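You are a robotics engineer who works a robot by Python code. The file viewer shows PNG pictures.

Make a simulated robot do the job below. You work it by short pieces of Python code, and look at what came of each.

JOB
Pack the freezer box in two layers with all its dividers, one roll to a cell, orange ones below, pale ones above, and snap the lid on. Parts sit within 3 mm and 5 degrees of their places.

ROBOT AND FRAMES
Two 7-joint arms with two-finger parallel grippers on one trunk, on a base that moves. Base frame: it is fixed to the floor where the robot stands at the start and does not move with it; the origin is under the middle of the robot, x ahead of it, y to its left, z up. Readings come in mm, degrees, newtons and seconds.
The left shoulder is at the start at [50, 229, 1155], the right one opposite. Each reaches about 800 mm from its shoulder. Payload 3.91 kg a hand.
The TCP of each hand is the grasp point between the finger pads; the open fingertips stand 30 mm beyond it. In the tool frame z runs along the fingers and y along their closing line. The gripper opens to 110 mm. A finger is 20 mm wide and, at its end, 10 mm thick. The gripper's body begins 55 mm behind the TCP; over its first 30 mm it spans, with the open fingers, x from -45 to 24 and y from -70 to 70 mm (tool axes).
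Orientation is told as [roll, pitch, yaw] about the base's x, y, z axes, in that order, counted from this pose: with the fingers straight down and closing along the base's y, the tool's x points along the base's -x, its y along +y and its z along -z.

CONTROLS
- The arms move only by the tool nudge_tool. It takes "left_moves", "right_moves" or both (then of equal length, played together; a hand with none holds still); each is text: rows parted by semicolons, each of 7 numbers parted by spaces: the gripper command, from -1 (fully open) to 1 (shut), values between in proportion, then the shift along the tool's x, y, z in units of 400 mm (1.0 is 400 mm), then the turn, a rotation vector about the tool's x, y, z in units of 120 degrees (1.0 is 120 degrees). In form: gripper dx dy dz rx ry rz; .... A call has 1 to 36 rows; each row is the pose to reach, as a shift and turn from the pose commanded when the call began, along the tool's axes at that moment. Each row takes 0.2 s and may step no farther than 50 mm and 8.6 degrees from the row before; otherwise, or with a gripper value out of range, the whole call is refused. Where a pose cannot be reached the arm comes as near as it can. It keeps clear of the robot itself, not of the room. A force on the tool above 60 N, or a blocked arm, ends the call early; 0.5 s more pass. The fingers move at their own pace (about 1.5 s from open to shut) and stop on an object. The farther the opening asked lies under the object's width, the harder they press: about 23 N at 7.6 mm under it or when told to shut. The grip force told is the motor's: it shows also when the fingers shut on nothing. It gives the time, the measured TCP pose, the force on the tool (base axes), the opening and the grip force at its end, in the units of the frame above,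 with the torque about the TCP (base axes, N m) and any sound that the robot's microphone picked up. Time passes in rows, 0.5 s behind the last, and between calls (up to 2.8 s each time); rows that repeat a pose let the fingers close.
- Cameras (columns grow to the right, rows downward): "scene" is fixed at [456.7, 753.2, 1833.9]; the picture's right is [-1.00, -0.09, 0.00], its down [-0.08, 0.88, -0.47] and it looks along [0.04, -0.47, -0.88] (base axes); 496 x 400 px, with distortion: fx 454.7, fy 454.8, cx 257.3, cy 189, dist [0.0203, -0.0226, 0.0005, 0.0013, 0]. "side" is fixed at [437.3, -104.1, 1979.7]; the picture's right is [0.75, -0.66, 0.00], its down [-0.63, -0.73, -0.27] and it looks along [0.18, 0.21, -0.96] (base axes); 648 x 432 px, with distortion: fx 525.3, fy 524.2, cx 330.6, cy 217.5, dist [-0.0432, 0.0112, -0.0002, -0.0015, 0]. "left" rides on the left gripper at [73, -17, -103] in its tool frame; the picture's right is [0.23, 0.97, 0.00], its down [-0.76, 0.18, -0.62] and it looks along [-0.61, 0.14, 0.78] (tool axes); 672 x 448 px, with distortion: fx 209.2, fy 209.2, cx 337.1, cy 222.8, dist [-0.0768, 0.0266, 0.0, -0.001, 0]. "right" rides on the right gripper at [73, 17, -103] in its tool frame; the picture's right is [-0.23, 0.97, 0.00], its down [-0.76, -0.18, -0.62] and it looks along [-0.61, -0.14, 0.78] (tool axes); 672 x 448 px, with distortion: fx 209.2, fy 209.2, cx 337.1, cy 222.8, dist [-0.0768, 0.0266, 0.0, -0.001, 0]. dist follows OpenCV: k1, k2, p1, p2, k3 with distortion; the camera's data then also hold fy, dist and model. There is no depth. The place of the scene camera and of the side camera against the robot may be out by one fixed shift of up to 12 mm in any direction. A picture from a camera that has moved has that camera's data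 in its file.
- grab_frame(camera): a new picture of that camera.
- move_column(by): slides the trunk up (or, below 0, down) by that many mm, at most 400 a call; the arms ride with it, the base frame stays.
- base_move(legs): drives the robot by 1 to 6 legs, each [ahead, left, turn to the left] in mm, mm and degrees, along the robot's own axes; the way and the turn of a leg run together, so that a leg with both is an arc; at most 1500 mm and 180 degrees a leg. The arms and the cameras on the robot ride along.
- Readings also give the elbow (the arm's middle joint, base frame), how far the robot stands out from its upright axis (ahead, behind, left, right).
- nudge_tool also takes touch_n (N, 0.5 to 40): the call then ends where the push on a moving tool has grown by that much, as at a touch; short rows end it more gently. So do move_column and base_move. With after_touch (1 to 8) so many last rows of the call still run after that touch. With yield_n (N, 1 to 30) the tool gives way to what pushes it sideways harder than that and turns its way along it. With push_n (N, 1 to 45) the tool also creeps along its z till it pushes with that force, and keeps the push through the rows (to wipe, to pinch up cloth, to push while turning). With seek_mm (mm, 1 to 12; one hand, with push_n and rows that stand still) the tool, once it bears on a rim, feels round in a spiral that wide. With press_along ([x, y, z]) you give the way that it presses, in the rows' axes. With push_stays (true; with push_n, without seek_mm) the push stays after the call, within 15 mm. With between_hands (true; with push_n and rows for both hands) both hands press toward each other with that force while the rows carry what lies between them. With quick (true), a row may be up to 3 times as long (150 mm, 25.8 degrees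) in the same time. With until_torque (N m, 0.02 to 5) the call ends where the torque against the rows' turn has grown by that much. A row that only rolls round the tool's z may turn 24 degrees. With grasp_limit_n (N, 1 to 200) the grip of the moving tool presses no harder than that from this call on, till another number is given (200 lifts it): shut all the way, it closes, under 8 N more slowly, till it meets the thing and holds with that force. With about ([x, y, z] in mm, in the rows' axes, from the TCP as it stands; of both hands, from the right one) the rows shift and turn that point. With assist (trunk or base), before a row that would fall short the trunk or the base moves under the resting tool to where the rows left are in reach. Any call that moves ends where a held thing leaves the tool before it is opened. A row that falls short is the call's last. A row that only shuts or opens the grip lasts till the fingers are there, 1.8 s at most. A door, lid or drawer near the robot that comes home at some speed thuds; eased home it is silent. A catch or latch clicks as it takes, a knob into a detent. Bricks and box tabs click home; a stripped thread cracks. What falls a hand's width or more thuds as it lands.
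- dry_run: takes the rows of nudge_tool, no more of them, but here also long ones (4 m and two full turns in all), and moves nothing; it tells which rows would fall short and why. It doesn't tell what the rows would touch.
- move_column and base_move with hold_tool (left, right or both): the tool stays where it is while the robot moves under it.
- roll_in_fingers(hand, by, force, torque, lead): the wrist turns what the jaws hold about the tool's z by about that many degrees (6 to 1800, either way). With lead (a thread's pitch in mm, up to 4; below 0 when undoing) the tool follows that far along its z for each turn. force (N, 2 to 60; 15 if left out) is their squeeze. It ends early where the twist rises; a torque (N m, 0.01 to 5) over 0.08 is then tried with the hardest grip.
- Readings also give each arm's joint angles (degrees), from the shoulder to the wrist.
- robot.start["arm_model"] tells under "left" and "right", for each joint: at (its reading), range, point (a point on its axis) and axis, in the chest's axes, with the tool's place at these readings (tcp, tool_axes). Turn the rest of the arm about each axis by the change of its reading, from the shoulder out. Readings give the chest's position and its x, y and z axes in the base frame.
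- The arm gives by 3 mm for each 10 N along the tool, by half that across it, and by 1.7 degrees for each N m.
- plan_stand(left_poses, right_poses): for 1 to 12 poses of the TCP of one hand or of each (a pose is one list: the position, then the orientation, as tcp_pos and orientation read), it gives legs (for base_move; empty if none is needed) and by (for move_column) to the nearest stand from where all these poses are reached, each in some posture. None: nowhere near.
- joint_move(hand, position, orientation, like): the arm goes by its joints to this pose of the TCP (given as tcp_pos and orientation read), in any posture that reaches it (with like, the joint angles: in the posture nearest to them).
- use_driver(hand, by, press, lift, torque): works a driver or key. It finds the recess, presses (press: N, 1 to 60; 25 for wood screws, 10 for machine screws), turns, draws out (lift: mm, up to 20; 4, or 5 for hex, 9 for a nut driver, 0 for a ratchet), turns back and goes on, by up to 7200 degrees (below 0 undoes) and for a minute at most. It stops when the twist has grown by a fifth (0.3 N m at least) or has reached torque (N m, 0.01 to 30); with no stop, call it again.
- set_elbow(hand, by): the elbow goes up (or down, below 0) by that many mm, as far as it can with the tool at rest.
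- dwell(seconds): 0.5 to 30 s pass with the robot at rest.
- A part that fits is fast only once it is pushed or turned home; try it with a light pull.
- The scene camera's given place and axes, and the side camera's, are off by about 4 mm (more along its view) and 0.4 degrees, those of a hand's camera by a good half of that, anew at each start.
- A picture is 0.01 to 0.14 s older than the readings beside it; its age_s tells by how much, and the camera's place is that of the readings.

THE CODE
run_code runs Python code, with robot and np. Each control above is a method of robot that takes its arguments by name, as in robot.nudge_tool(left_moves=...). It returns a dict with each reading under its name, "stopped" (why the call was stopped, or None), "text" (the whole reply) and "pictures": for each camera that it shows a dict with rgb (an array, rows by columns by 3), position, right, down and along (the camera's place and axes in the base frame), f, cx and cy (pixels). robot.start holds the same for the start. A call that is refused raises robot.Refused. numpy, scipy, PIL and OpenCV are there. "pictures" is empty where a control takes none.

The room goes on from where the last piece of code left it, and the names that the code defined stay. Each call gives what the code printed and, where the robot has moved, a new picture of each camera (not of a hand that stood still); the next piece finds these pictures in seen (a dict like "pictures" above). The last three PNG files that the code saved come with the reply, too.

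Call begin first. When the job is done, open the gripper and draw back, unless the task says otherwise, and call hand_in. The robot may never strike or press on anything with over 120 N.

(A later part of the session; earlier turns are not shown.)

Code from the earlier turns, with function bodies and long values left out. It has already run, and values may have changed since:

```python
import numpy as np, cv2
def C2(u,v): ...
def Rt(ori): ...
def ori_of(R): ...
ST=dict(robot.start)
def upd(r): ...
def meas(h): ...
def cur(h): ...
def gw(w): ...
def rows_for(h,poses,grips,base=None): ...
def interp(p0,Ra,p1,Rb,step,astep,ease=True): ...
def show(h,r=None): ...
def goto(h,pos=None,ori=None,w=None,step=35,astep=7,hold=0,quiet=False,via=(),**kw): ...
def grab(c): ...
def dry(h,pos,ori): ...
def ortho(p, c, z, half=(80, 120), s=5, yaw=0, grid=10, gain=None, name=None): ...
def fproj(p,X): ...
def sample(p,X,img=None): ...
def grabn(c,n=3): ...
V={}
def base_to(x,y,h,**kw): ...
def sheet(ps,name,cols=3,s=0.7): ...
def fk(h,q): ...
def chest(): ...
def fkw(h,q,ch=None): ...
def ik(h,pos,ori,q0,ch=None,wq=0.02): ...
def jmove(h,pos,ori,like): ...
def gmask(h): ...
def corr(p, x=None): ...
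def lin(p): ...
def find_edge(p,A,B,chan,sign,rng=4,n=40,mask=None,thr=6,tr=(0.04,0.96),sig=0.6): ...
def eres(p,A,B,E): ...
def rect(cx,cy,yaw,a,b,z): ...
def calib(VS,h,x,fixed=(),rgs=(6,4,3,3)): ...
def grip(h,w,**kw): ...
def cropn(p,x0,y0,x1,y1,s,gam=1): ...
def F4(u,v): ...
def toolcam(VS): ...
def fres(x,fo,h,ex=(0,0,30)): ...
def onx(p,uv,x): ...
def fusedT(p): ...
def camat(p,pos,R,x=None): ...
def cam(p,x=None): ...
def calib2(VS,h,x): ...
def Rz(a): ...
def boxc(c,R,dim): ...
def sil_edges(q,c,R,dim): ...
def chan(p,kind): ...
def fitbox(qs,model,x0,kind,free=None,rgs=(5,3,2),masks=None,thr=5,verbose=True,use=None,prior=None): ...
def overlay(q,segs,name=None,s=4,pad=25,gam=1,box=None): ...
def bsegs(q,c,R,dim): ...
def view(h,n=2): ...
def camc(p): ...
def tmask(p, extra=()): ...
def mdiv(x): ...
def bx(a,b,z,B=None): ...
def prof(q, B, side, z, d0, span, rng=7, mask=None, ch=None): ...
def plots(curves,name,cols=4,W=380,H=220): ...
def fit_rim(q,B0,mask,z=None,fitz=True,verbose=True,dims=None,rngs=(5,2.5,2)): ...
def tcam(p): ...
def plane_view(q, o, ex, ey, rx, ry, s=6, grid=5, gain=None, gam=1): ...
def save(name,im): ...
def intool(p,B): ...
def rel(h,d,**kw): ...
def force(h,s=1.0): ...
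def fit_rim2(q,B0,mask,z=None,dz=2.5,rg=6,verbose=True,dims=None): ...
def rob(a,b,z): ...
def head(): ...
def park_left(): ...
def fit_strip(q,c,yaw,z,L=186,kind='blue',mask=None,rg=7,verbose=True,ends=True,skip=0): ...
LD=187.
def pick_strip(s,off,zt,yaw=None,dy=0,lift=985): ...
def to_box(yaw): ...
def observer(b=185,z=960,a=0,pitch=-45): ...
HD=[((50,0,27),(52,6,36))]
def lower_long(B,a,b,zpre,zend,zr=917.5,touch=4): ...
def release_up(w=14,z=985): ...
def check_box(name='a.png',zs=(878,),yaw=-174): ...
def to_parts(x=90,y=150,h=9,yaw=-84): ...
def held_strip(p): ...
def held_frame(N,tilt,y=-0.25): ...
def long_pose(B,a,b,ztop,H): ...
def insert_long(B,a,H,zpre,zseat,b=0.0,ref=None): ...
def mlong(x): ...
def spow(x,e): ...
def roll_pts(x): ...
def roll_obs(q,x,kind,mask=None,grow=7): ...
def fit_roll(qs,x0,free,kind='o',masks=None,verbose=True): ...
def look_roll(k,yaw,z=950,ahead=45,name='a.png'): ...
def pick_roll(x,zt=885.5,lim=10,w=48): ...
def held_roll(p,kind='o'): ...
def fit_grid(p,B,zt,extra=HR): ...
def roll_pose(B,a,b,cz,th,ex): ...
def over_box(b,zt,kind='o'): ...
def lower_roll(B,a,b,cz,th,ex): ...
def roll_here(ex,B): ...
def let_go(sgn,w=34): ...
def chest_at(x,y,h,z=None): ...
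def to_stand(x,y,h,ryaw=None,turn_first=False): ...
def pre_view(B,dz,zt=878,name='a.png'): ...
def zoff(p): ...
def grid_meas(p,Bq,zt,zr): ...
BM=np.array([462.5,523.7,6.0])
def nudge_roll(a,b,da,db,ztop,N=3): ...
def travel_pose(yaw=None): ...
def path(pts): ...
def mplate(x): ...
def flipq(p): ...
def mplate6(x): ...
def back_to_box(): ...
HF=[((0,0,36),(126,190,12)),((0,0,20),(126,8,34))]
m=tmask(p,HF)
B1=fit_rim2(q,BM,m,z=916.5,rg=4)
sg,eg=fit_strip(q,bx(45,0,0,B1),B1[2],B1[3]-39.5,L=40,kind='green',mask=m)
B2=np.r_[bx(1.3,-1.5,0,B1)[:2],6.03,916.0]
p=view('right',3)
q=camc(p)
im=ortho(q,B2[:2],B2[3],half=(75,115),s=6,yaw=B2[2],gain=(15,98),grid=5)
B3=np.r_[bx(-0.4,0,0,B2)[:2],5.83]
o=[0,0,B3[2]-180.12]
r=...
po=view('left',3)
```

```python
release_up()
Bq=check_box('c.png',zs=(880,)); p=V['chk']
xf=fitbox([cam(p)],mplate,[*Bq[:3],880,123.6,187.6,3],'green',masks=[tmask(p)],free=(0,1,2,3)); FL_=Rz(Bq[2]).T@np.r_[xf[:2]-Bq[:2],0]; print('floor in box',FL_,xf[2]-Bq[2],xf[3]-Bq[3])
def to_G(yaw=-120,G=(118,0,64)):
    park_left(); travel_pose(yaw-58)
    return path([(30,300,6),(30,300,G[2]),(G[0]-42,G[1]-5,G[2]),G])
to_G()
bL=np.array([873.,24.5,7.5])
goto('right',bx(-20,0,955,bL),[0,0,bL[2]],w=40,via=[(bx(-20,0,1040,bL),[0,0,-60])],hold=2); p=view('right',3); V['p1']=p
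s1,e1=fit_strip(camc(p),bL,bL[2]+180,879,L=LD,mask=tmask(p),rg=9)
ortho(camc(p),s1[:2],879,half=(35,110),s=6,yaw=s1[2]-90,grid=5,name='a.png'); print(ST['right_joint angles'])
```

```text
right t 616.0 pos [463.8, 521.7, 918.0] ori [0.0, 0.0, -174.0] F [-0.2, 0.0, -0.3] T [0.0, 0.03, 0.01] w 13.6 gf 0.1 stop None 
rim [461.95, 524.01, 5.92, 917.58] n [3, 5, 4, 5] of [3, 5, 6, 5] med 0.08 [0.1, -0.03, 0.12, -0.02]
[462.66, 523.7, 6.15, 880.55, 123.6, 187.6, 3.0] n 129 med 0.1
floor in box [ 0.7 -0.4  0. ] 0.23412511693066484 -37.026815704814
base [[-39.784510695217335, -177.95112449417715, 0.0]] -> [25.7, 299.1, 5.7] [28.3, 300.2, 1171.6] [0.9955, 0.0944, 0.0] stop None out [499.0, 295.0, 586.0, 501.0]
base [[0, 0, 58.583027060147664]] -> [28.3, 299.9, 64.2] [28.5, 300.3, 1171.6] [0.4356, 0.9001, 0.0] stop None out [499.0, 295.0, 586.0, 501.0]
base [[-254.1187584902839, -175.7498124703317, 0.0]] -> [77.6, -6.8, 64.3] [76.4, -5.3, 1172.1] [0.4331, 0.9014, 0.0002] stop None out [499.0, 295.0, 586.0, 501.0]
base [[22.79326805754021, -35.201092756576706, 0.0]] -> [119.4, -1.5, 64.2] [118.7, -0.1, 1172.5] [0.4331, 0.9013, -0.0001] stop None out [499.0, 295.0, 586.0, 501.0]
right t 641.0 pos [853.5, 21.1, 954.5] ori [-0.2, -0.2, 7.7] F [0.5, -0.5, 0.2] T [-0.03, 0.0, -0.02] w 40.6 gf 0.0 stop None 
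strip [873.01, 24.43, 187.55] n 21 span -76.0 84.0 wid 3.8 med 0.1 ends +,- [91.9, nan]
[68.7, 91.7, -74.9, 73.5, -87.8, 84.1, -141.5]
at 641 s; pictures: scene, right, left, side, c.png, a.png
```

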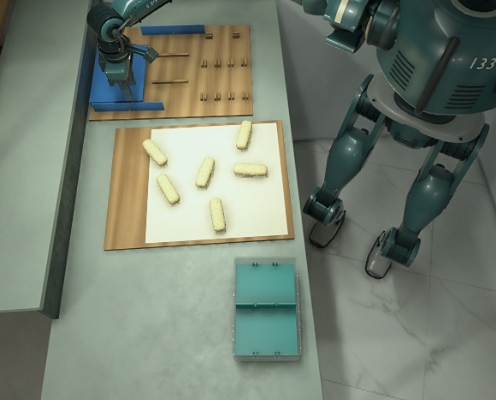

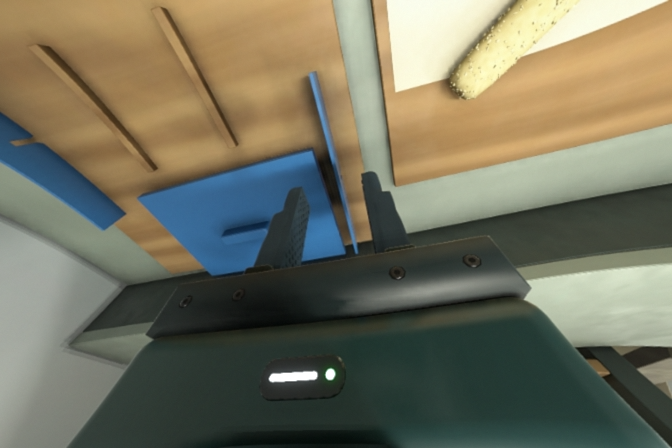

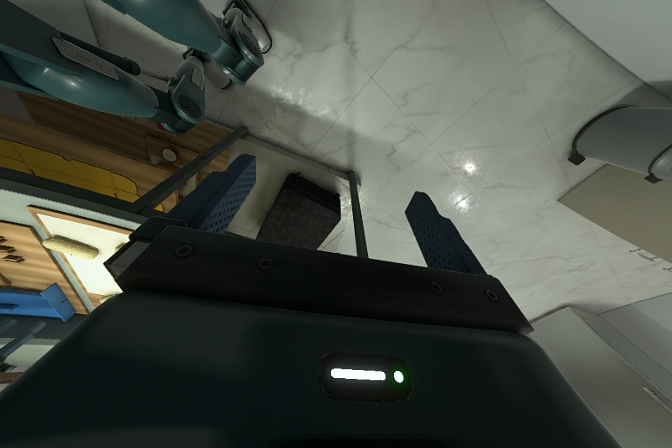

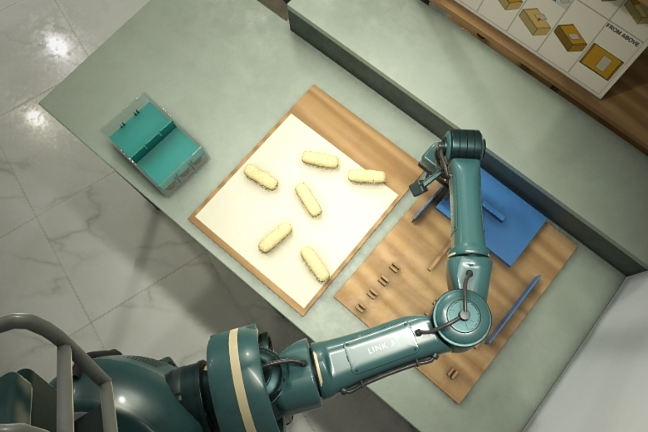

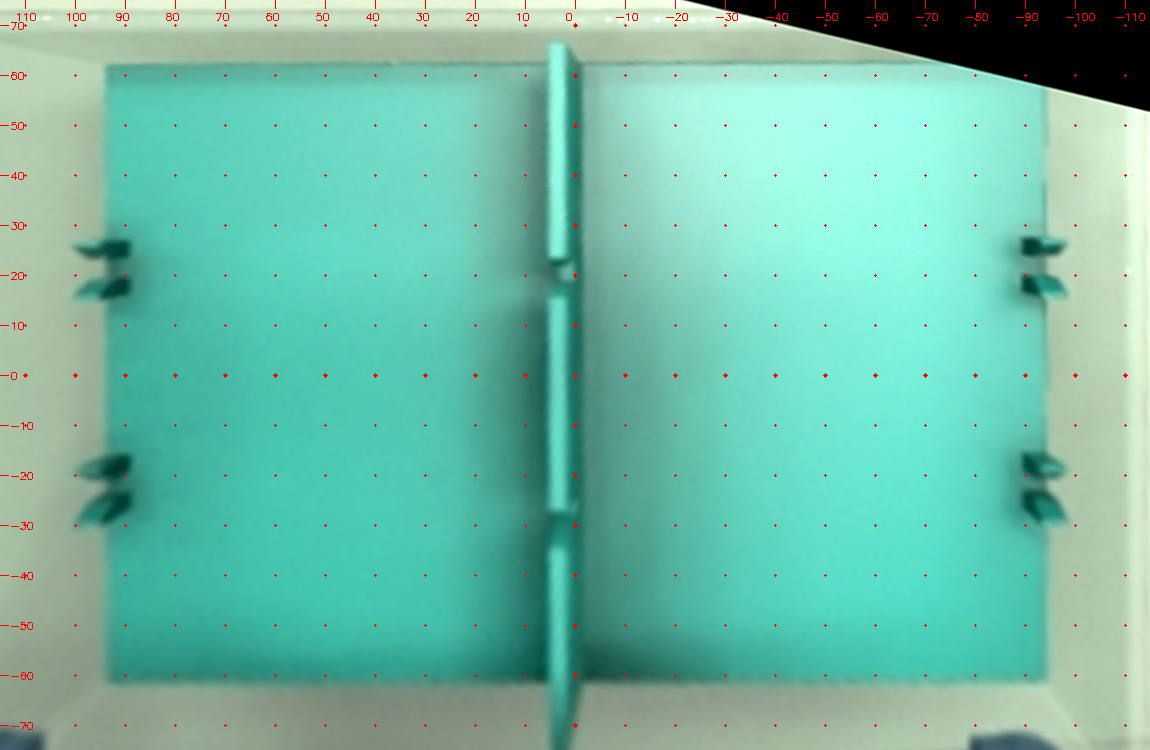

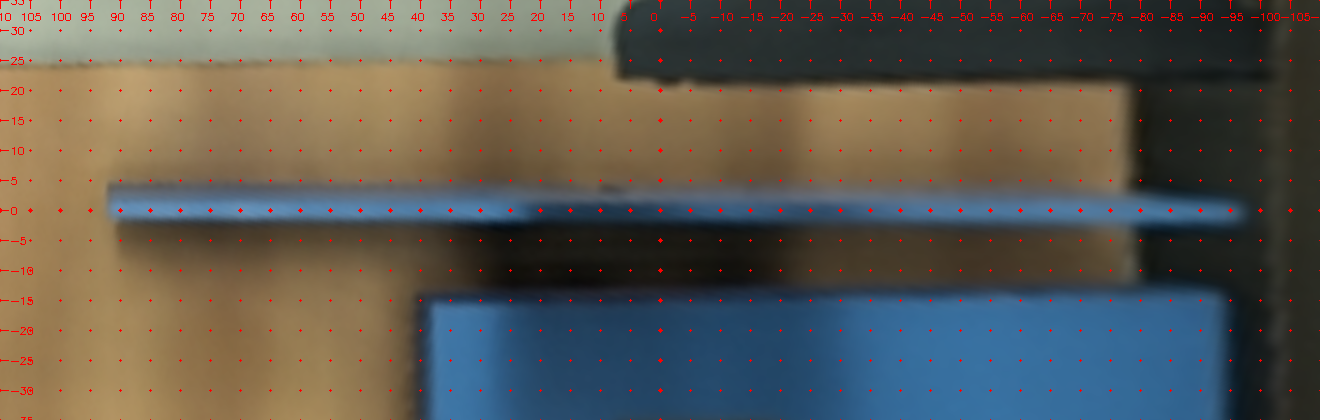

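```python
c1=np.r_[bx(e1[0]-LD/2,0,0,s1)[:2],s1[2]]
goto('right',bx(17,0,916,c1),[0,0,c1[2]-180],w=10,hold=4); p=view('right',3); V['p2']=p
ps=[V['p1'],V['p2'],V['f0'],V['f1'],V['r'],V['d1']]
xl_=fitbox([cam(p) for p in ps],mplate,[924,-88,7.9,869,139,202,10],'blue',masks=[tmask(p) for p in ps],rgs=(6,4,3,2))
p=V['p2']; q=camc(p)
s2,e2=fit_strip(q,c1,c1[2],879,L=LD,mask=tmask(p),rg=4)
save('a.png',np.vstack([ortho(q,c1[:2],z,half=(25,110),s=7,yaw=c1[2]-90,grid=5) for z in (879,xl_[3])]))
print('fused-cmd',fusedT(p)[0]-p['cmd'][0])
q=cam(V['p1']); overlay(q,bsegs(q,*mplate(xl_)),'b.png',s=5);
```

```text
right t 642.3 pos [859.5, 21.4, 914.2] ori [-0.2, -0.2, 7.6] F [0.0, 1.4, -0.7] T [-0.04, 0.04, -0.02] w 10.5 gf 0.0 stop None 
[926.07, -88.74, 8.34, 866.01, 141.26, 206.22, -0.28] n 440 med 0.28
strip [874.63, 24.41, 187.53] n 8 span 29.0 84.0 wid 3.2 med 0.0 ends +,- [94.1, nan]
fused-cmd [ 1.9  0.1 -1.3]
at 642 s; pictures: scene, right, side, a.png, b.png
```

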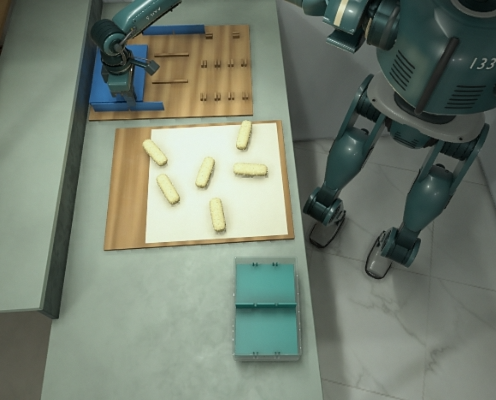

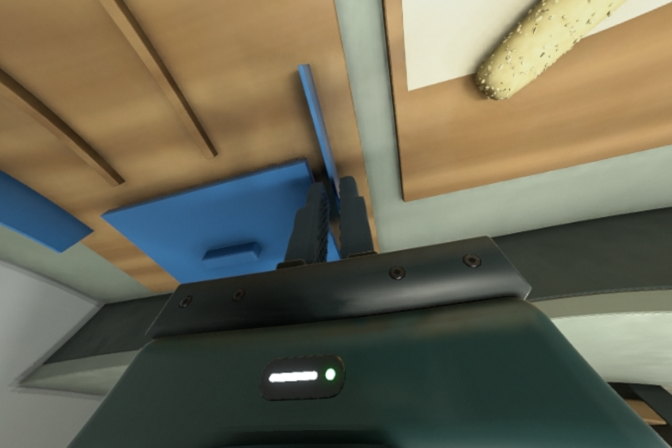

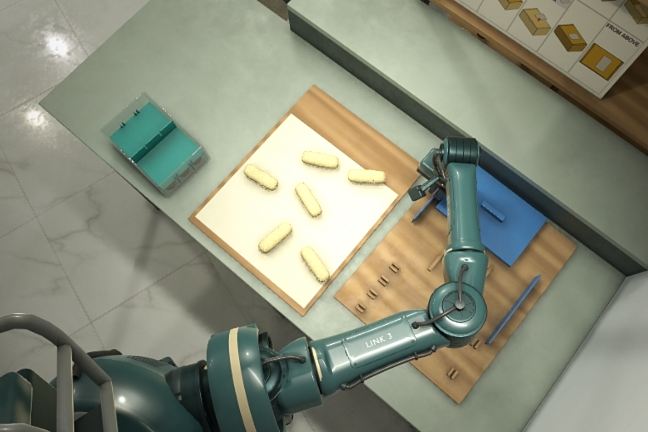

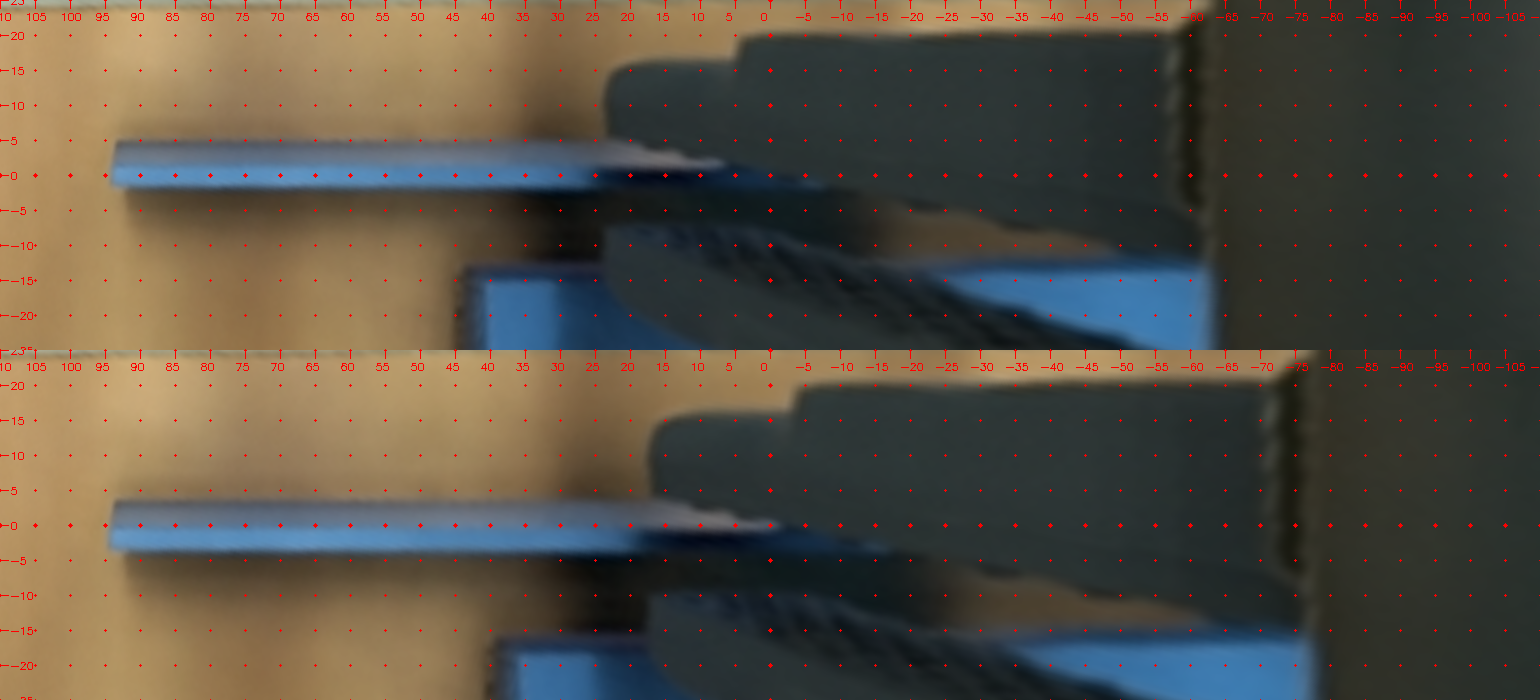

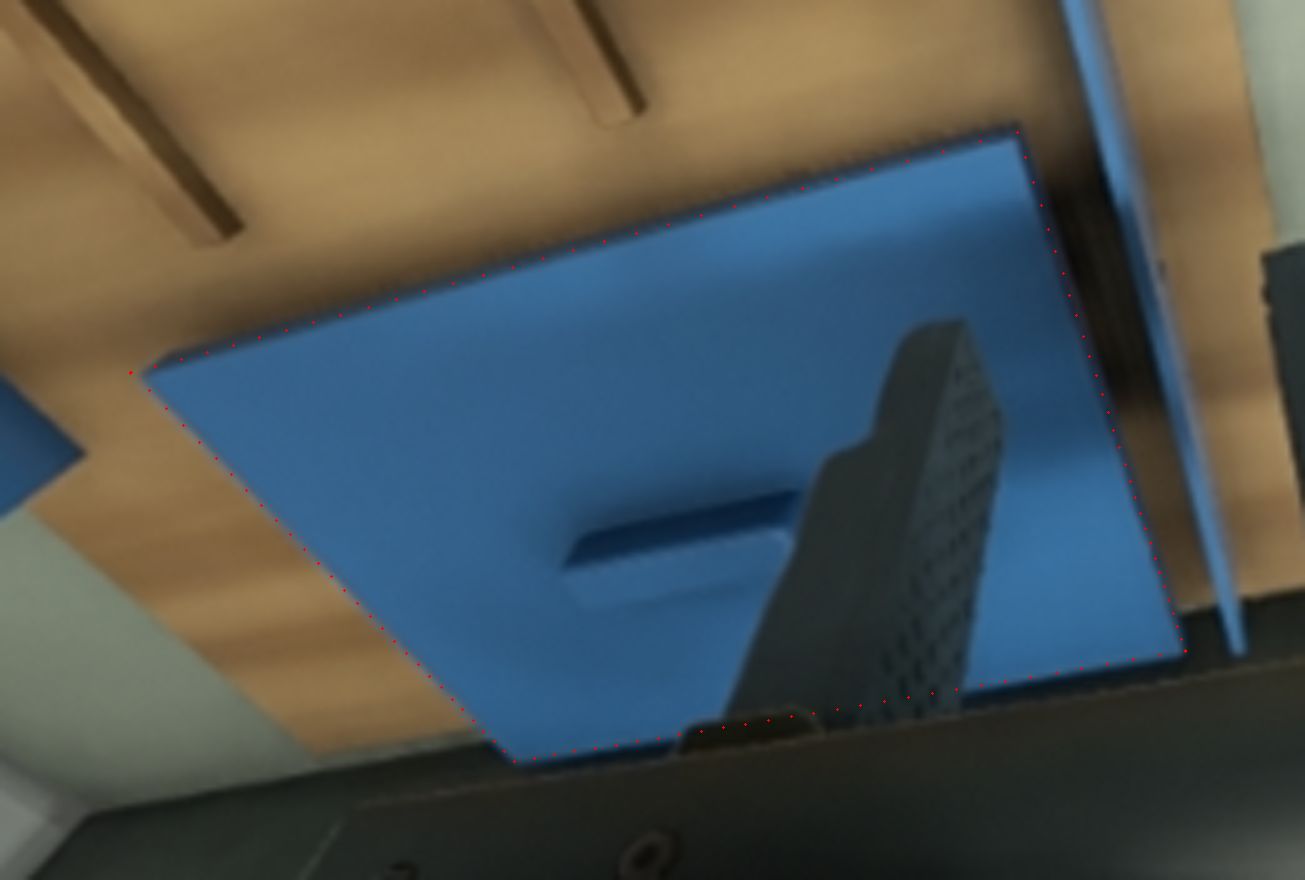

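```python
def pick_strip2(s,off,z,dy,w=None,lift=985):
    o=[0,0,s[2]-180]
    goto('right',bx(off,dy,914,s),o,w=w,hold=2,quiet=True)
    r=goto('right',bx(off,dy,z,s),o,step=3,touch_n=3)
    if r['stopped']: return False
    V['pk0']=view('right',1)
    grip('right',0,n=5); V['pk1']=view('right',1); force('right')
    r=rel('right',[0,0,6],step=1.5,touch_n=6); V['pk1b']=view('right',1)
    if r['stopped']: return False
    r=rel('right',[0,0,30],step=5,touch_n=6)
    if r['stopped']: return False
    goto('right',np.r_[cur('right')[0][:2],lift],hold=2,step=20); V['pk2']=view('right',3)
    save('a.png',np.hstack([cropn(V[k],260,30,390,270,3) for k in ('pk0','pk1','pk1b','pk2')]))
    save('b.png',plane_view(tcam(V['pk2']),(0,0,9),(1,0,0),(0,1,0),(0,90),(-12,15),s=14))
    return True
c2=np.r_[bx(e2[0]-93.3,0,0,s2)[:2],s2[2]]
ok=pick_strip2(c2,17.5,889,-0.9)
```

```text
right t 645.2 pos [856.6, 23.7, 888.7] ori [-0.2, -0.2, 7.6] F [0.4, -0.5, 0.2] T [-0.01, 0.0, 0.02] w 10.5 gf 0.1 stop None 
right t 646.6 pos [856.6, 23.6, 888.7] ori [-0.2, -0.2, 7.6] F [0.1, -0.6, 0.4] T [0.01, 0.02, 0.01] w 2.2 gf 23.1 stop None 
mean F [0.0, -0.3, 0.8] T [0.04, 0.0, -0.01] pos [856.6, 23.7, 888.7]
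right t 648.8 pos [856.7, 22.5, 894.7] ori [-0.2, -0.2, 7.6] F [-1.1, -0.6, 0.7] T [0.0, 0.02, -0.02] w 2.2 gf 23.1 stop None 
right t 650.4 pos [857.9, 23.2, 926.2] ori [-0.1, -0.2, 7.6] F [-0.2, 0.9, 0.6] T [0.0, 0.0, 0.0] w 2.2 gf 22.9 stop None 
right t 651.9 pos [857.3, 22.1, 985.3] ori [-0.2, -0.2, 7.6] F [0.3, -0.2, 0.2] T [-0.01, 0.03, -0.03] w 2.2 gf 22.9 stop None
at 652 s; pictures: scene, right, side, a.png, b.png
```

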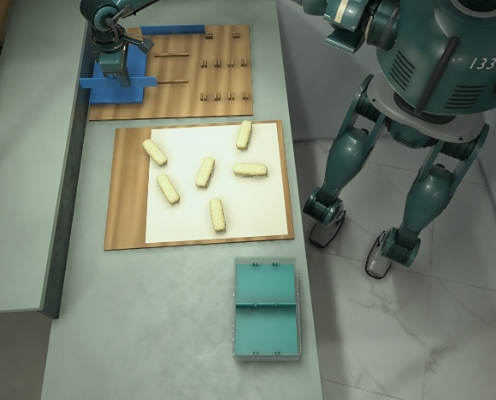

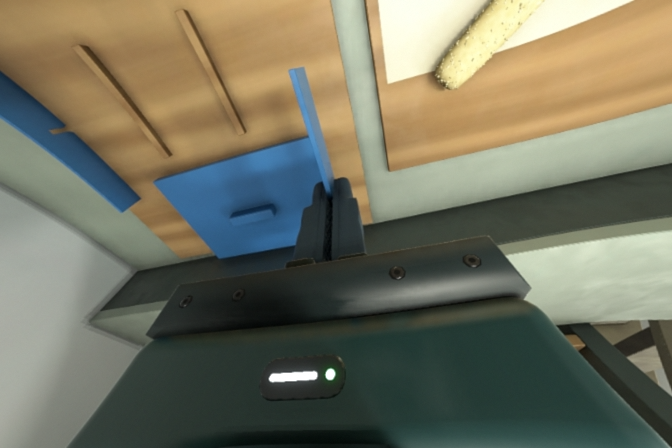

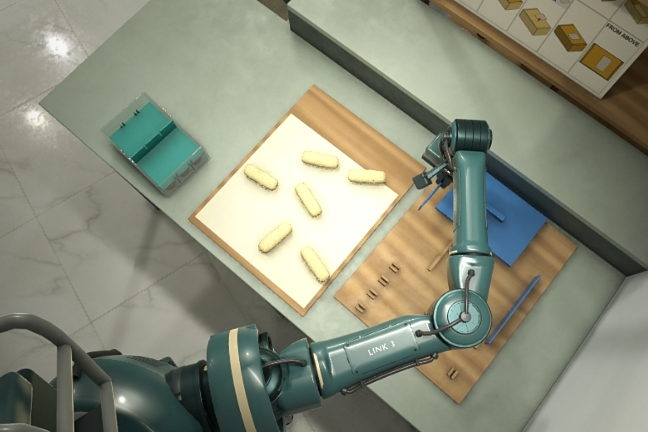

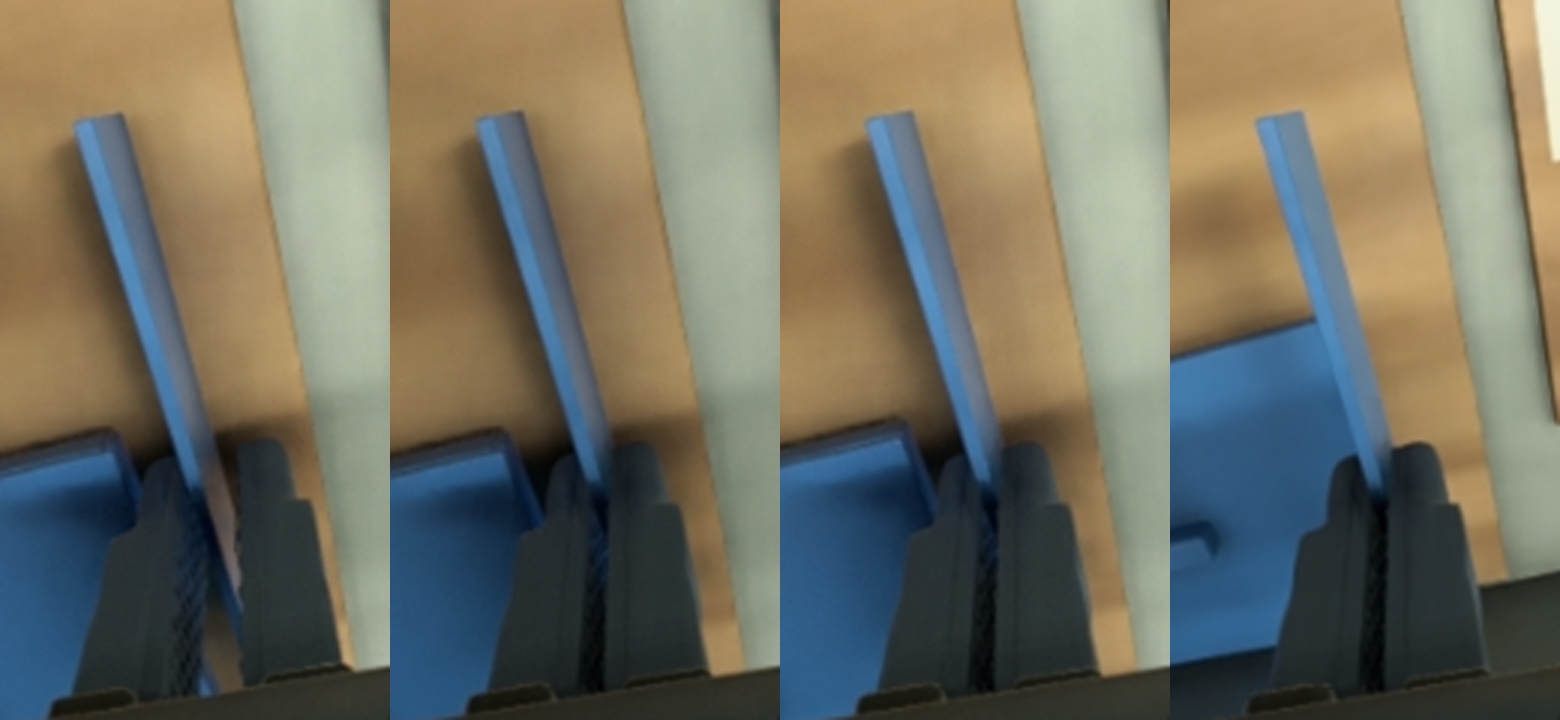

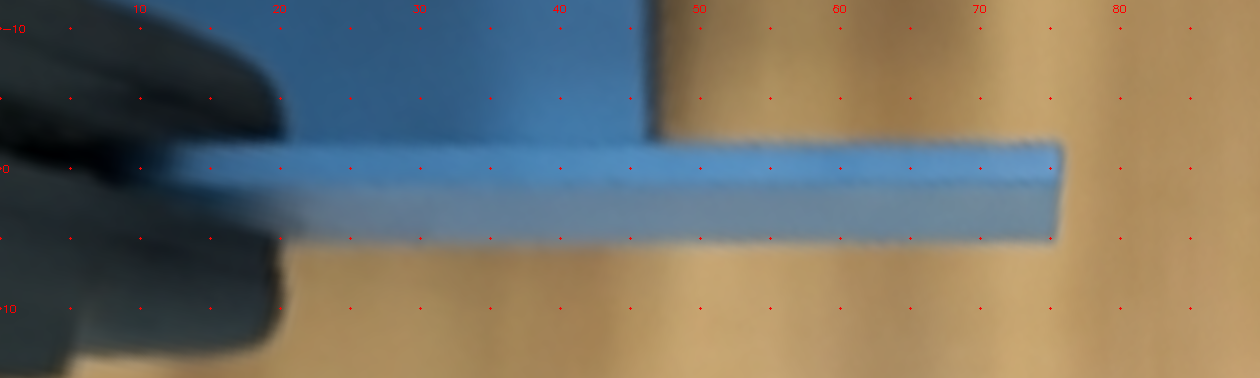

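```python
H=held_frame((75.9,9.2),0,y=-0.35)
goto('right',rob(400,-170,1060),[0,0,-40],via=[(np.r_[cur('right')[0][:2],1050],None)],quiet=True,step=25,astep=6)
back_to_box()
observer(b=195,z=955,pitch=-45)
def upper_hover(a,H,B=None,z=962):
    B=BM if B is None else B
    goto('right',*long_pose(B,a,0,z,H),hold=2,step=25); p=view('right',3); V['j0']=p
    q=camc(p); m=tmask(p,HD); d=p['cmd'][0]-fusedT(p)[0]; print('cmd-fused',d)
    B1=fit_rim2(q,B,m,z=917.5+d[2],rg=4,dz=1.5)
    xf=fitbox([q],mplate,[*B1[:3],B1[3]-37.2,123.6,187.6,3],'green',masks=[m],free=(0,1,2,3),rgs=(3,2,2))
    save('a.png',np.vstack([ortho(q,B1[:2],zz,half=(75,115),s=4.5,yaw=B1[2],gain=(15,98)) for zz in (B1[3]-5.3,B1[3]-37.2)]))
    save('b.png',plane_view(tcam(p),(0,0,9),(1,0,0),(0,1,0),(0,90),(-12,15),s=14))
    return B1,xf
goto('right',*long_pose(BM,21.7,0,1030,H),quiet=True)
B1,xf=upper_hover(21.7,H)
```

```text
base [[-23.31158277217362, 42.05246852036273, 0.0]] -> [71.3, -4.1, 64.2] [69.1, -5.2, 1175.8] [0.433, 0.9014, 0.0002] stop None out [459.0, 295.0, 587.0, 501.0]
base [[258.1755652017792, 167.39542267559716, 0.0]] -> [34.6, 304.2, 64.2] [31.4, 305.1, 1175.7] [0.4332, 0.9013, -0.0002] stop None out [460.0, 295.0, 587.0, 501.0]
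base [[-5.203099775919005, -0.9474981381679992, 0.0], [0, 0, -58.32924183621674]] -> [28.3, 302.2, 7.2] [30.8, 299.1, 1176.0] [0.9925, 0.122, -0.0001] stop None out [459.0, 295.0, 586.0, 502.0]
base [[41.12702868833587, 177.20614411263733, 0.0], [0, 0, -1.0077527614559587]] -> [47.8, 476.3, 5.7] [49.0, 481.2, 1176.2] [0.9946, 0.104, 0.0001] stop None out [459.0, 295.0, 587.0, 501.0]
right t 675.4 pos [483.0, 543.0, 970.3] ori [0.1, 0.3, -84.3] F [0.3, 0.3, 0.1] T [-0.01, 0.02, -0.01] w 2.2 gf 23.1 stop None 
cmd-fused [-0.7 -0.9  0.8]
rim [462.19, 521.82, 6.11, 917.95] n [7, 0, 6, 5] of [7, 0, 6, 5] med 0.05 [0.0, 0.0, -0.01, -0.03]
[462.58, 521.86, 6.32, 880.32, 123.6, 187.6, 3.0] n 106 med 0.11
at 675 s; pictures: scene, right, left, side, a.png, b.png
```

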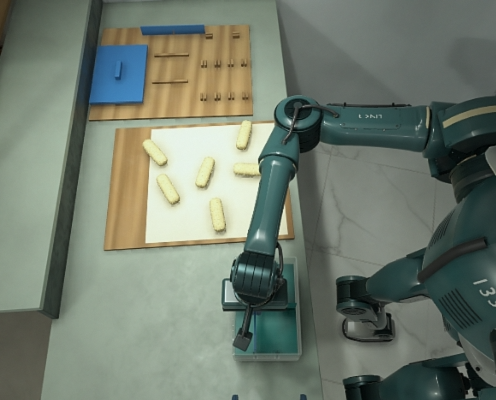

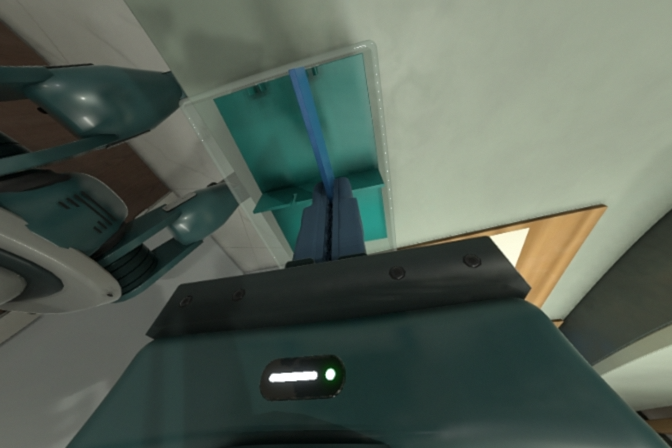

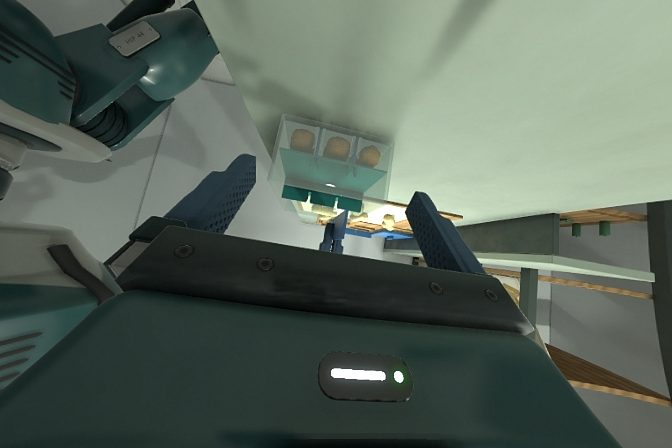

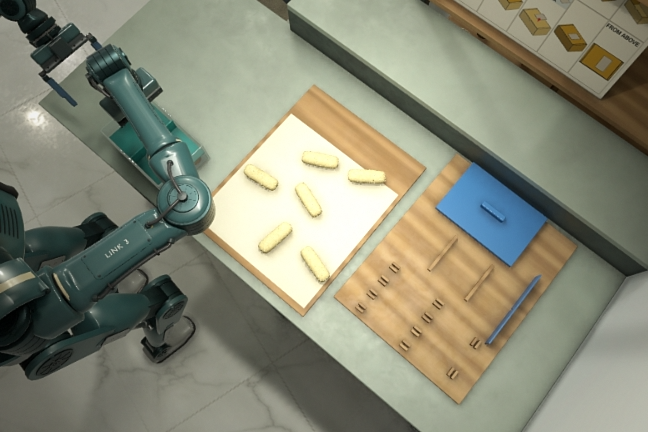

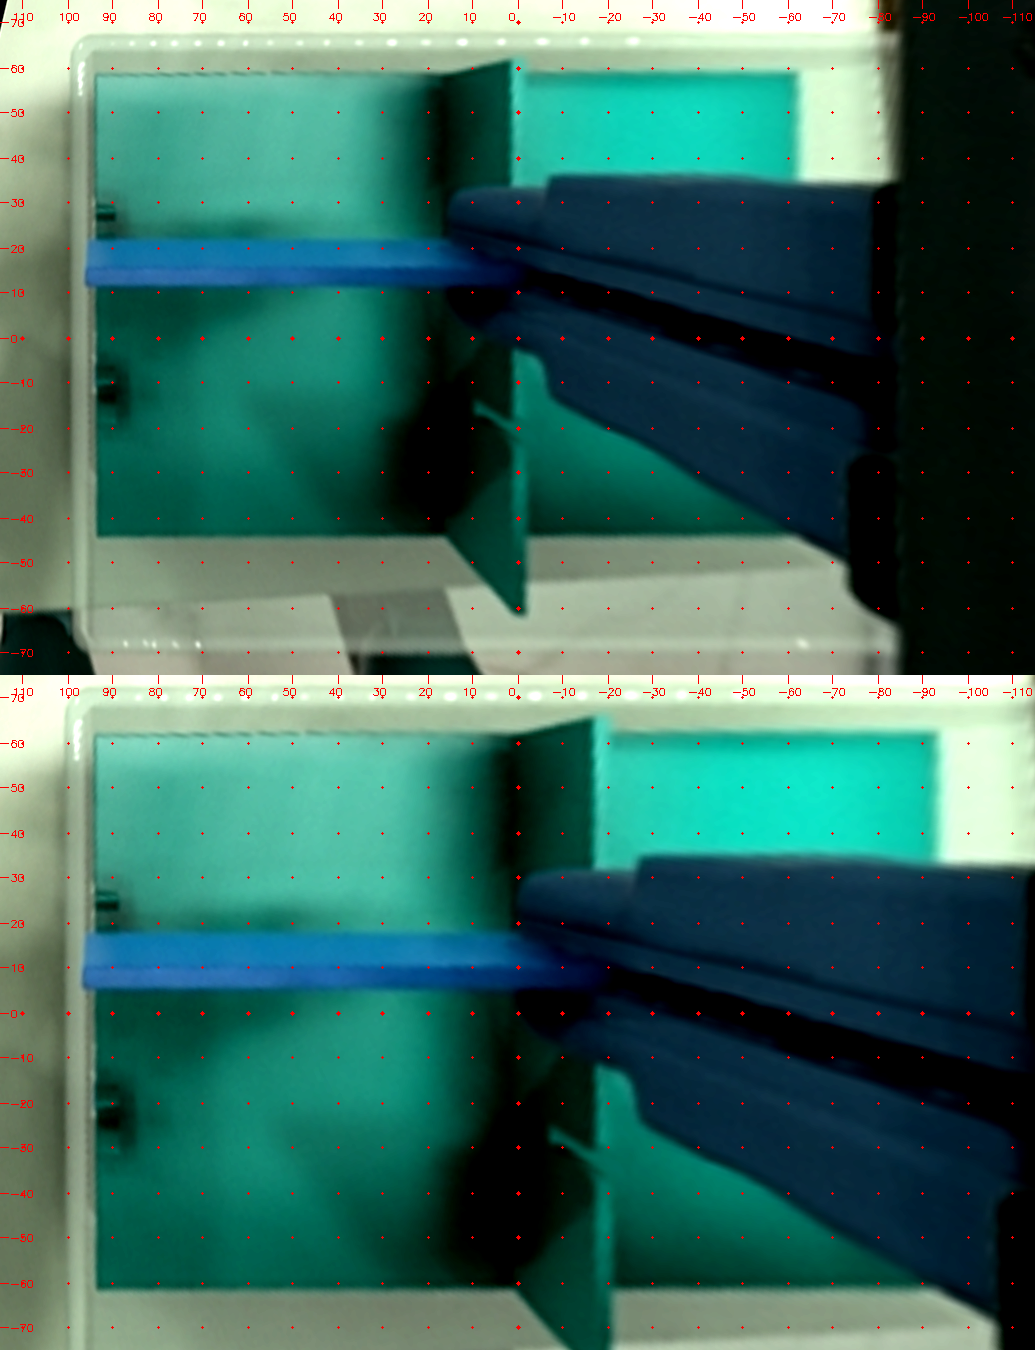

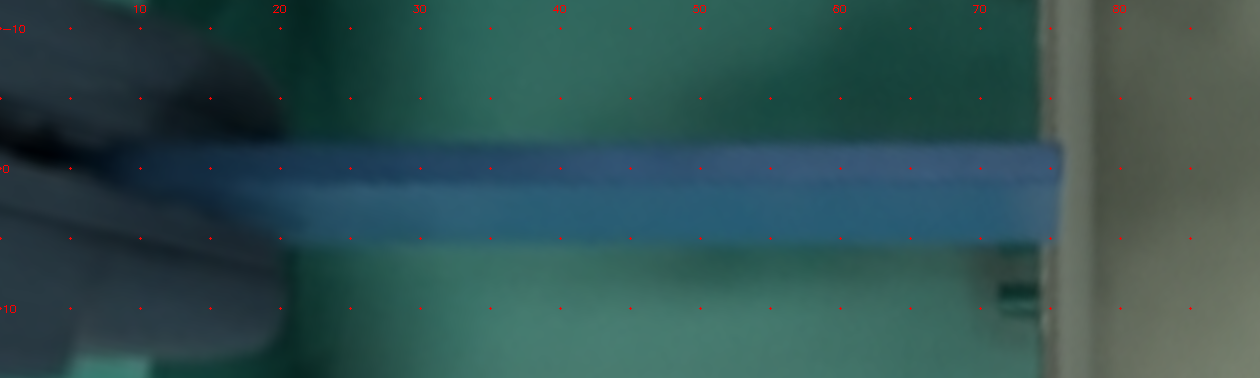

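```python
def seat_upper(xf,a,H):
    Bf=np.r_[xf[:3]]; zs=xf[3]+32
    goto('right',*long_pose(Bf,a,0,zs+43,H),hold=2,quiet=True)
    p=view('right',3); q=camc(p); m=tmask(p,HD)
    x2=fitbox([q],mplate,xf,'green',masks=[m],free=(0,1,2,3),rgs=(3,2,2))
    if np.linalg.norm(x2[:2]-xf[:2])>2.5: print('moved?'); return
    Bf=x2[:3]
    goto('right',*long_pose(Bf,a,0,zs+40,H),hold=1,quiet=True)
    r=goto('right',*long_pose(Bf,a,0,zs-6,H),step=2.5,touch_n=4); force('right',1.5)
    pp,RR=meas('right'); print('top at',pp+RR@H[0])
    V['o5']=view('left',3); save('b.png',cropn(V['o5'],250,95,420,235,7))
seat_upper(xf,21.3,H)
```

```text
[463.49, 521.62, 6.1, 880.78, 123.6, 187.6, 3.0] n 107 med 0.08
right t 680.9 pos [483.9, 543.8, 921.3] ori [0.0, -0.2, -83.9] F [0.1, 0.6, 0.4] T [0.01, -0.01, -0.05] w 2.2 gf 22.9 stop stopped in row 19 (right hand): the force on the tool changed by as much as was asked; the commanded pose now lies on the row's line, as far along as the tool got 
mean F [-1.7, -0.3, -0.5] T [-0.03, 0.06, -0.05] pos [484.3, 543.8, 921.4]
top at [485.8 526.4 912.2]
at 682 s; pictures: scene, right, side, b.png
```

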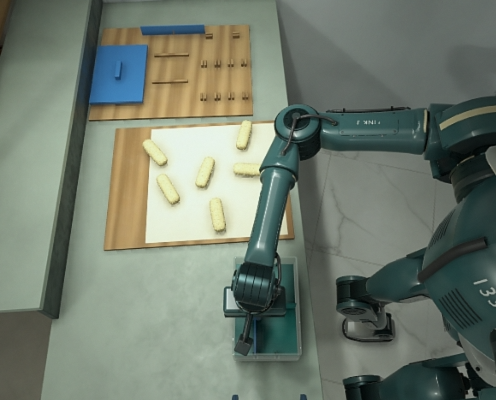

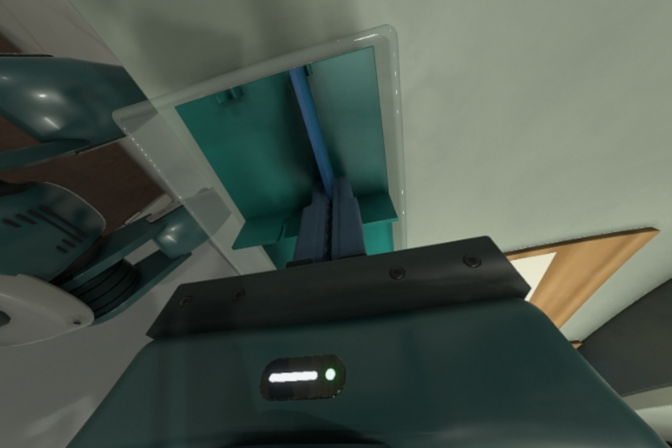

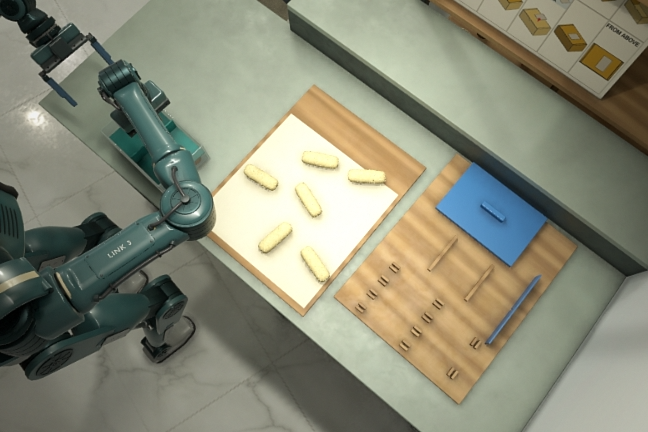

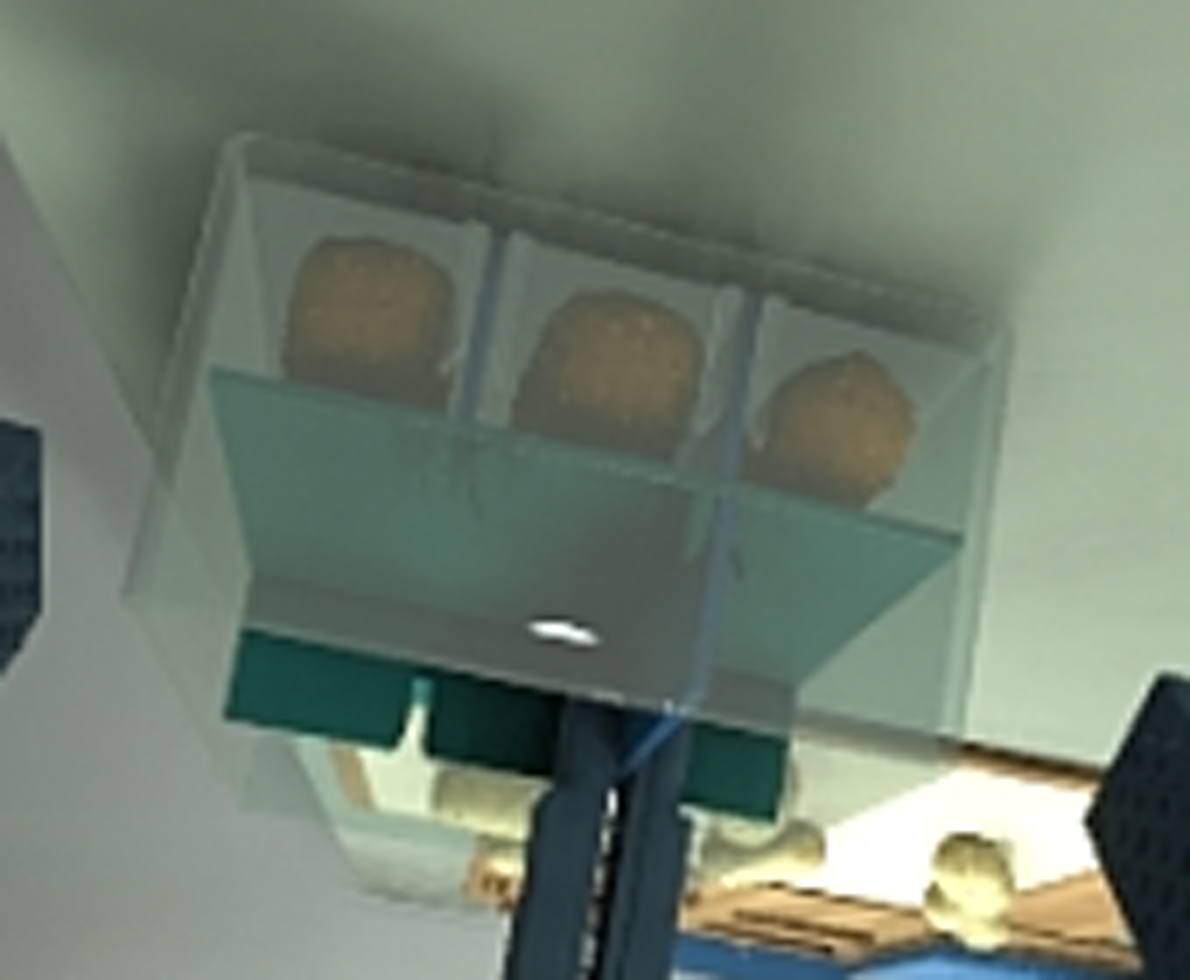

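```python
rel('right',[-0.8,0,0],hold=1,quiet=True)
release_up(z=995)
Bq=check_box('c.png',zs=(912,))
to_G(yaw=-150)
bR=np.array([809.5,-267.5,8.1])
goto('right',bx(18,0,955,bR),[0,0,bR[2]-180],w=40,via=[(bx(18,0,1040,bR),[0,0,bR[2]-180])],hold=2); p=view('right',3); V['p1']=p
s1,e1=fit_strip(camc(p),bR,bR[2],879,L=LD,mask=tmask(p),rg=9)
ortho(camc(p),s1[:2],879,half=(35,110),s=6,yaw=s1[2]-90,grid=5,name='a.png'); print(ST['right_joint angles'],ST['right_elbow'])
```

```text
right t 684.1 pos [483.4, 542.0, 921.2] ori [0.0, 0.0, -83.9] F [0.5, 0.0, -0.7] T [-0.01, -0.03, 0.0] w 14.2 gf 0.0 stop None 
rim [462.44, 522.94, 5.9, 916.85] n [3, 5, 6, 5] of [3, 5, 6, 5] med 0.05 [0.08, -0.03, 0.14, -0.04]
base [[-37.7101485144597, -177.94312208966488, 0.0]] -> [31.1, 297.2, 5.7] [30.7, 296.7, 1175.6] [0.9947, 0.1024, 0.0001] stop None out [473.0, 295.0, 586.0, 506.0]
base [[-0.3583854377852292, 3.3543344910702575, 0.0], [0, 0, 58.122355935792484]] -> [29.7, 300.7, 63.5] [29.6, 303.3, 1175.4] [0.4447, 0.8957, 0.0] stop None out [473.0, 295.0, 587.0, 505.0]
base [[-255.5055568461009, -178.65822237099502, 0.0]] -> [77.8, -3.5, 63.4] [77.7, -1.6, 1175.8] [0.4487, 0.8937, -0.0004] stop None out [473.0, 295.0, 587.0, 505.0]
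base [[19.51222385560939, -35.29763618443291, 0.0], [0, 0, 0.6598565036394319]] -> [119.7, -5.2, 64.1] [116.4, 0.4, 1176.4] [0.439, 0.8985, 0.0] stop None out [473.0, 295.0, 587.0, 505.0]
right t 711.0 pos [828.1, -264.3, 955.9] ori [-0.3, -0.1, -171.6] F [0.2, 0.0, -0.4] T [0.0, 0.03, 0.01] w 40.3 gf 0.1 stop None 
strip [809.82, -269.74, 7.87] n 21 span -76.0 84.0 wid 3.4 med 0.0 ends +,- [91.9, nan]
[90.4, 121.0, -94.9, 68.8, -88.4, 85.8, 3.3] [531.5, -306.5, 1168.5]
at 711 s; pictures: scene, right, left, side, c.png, a.png
```

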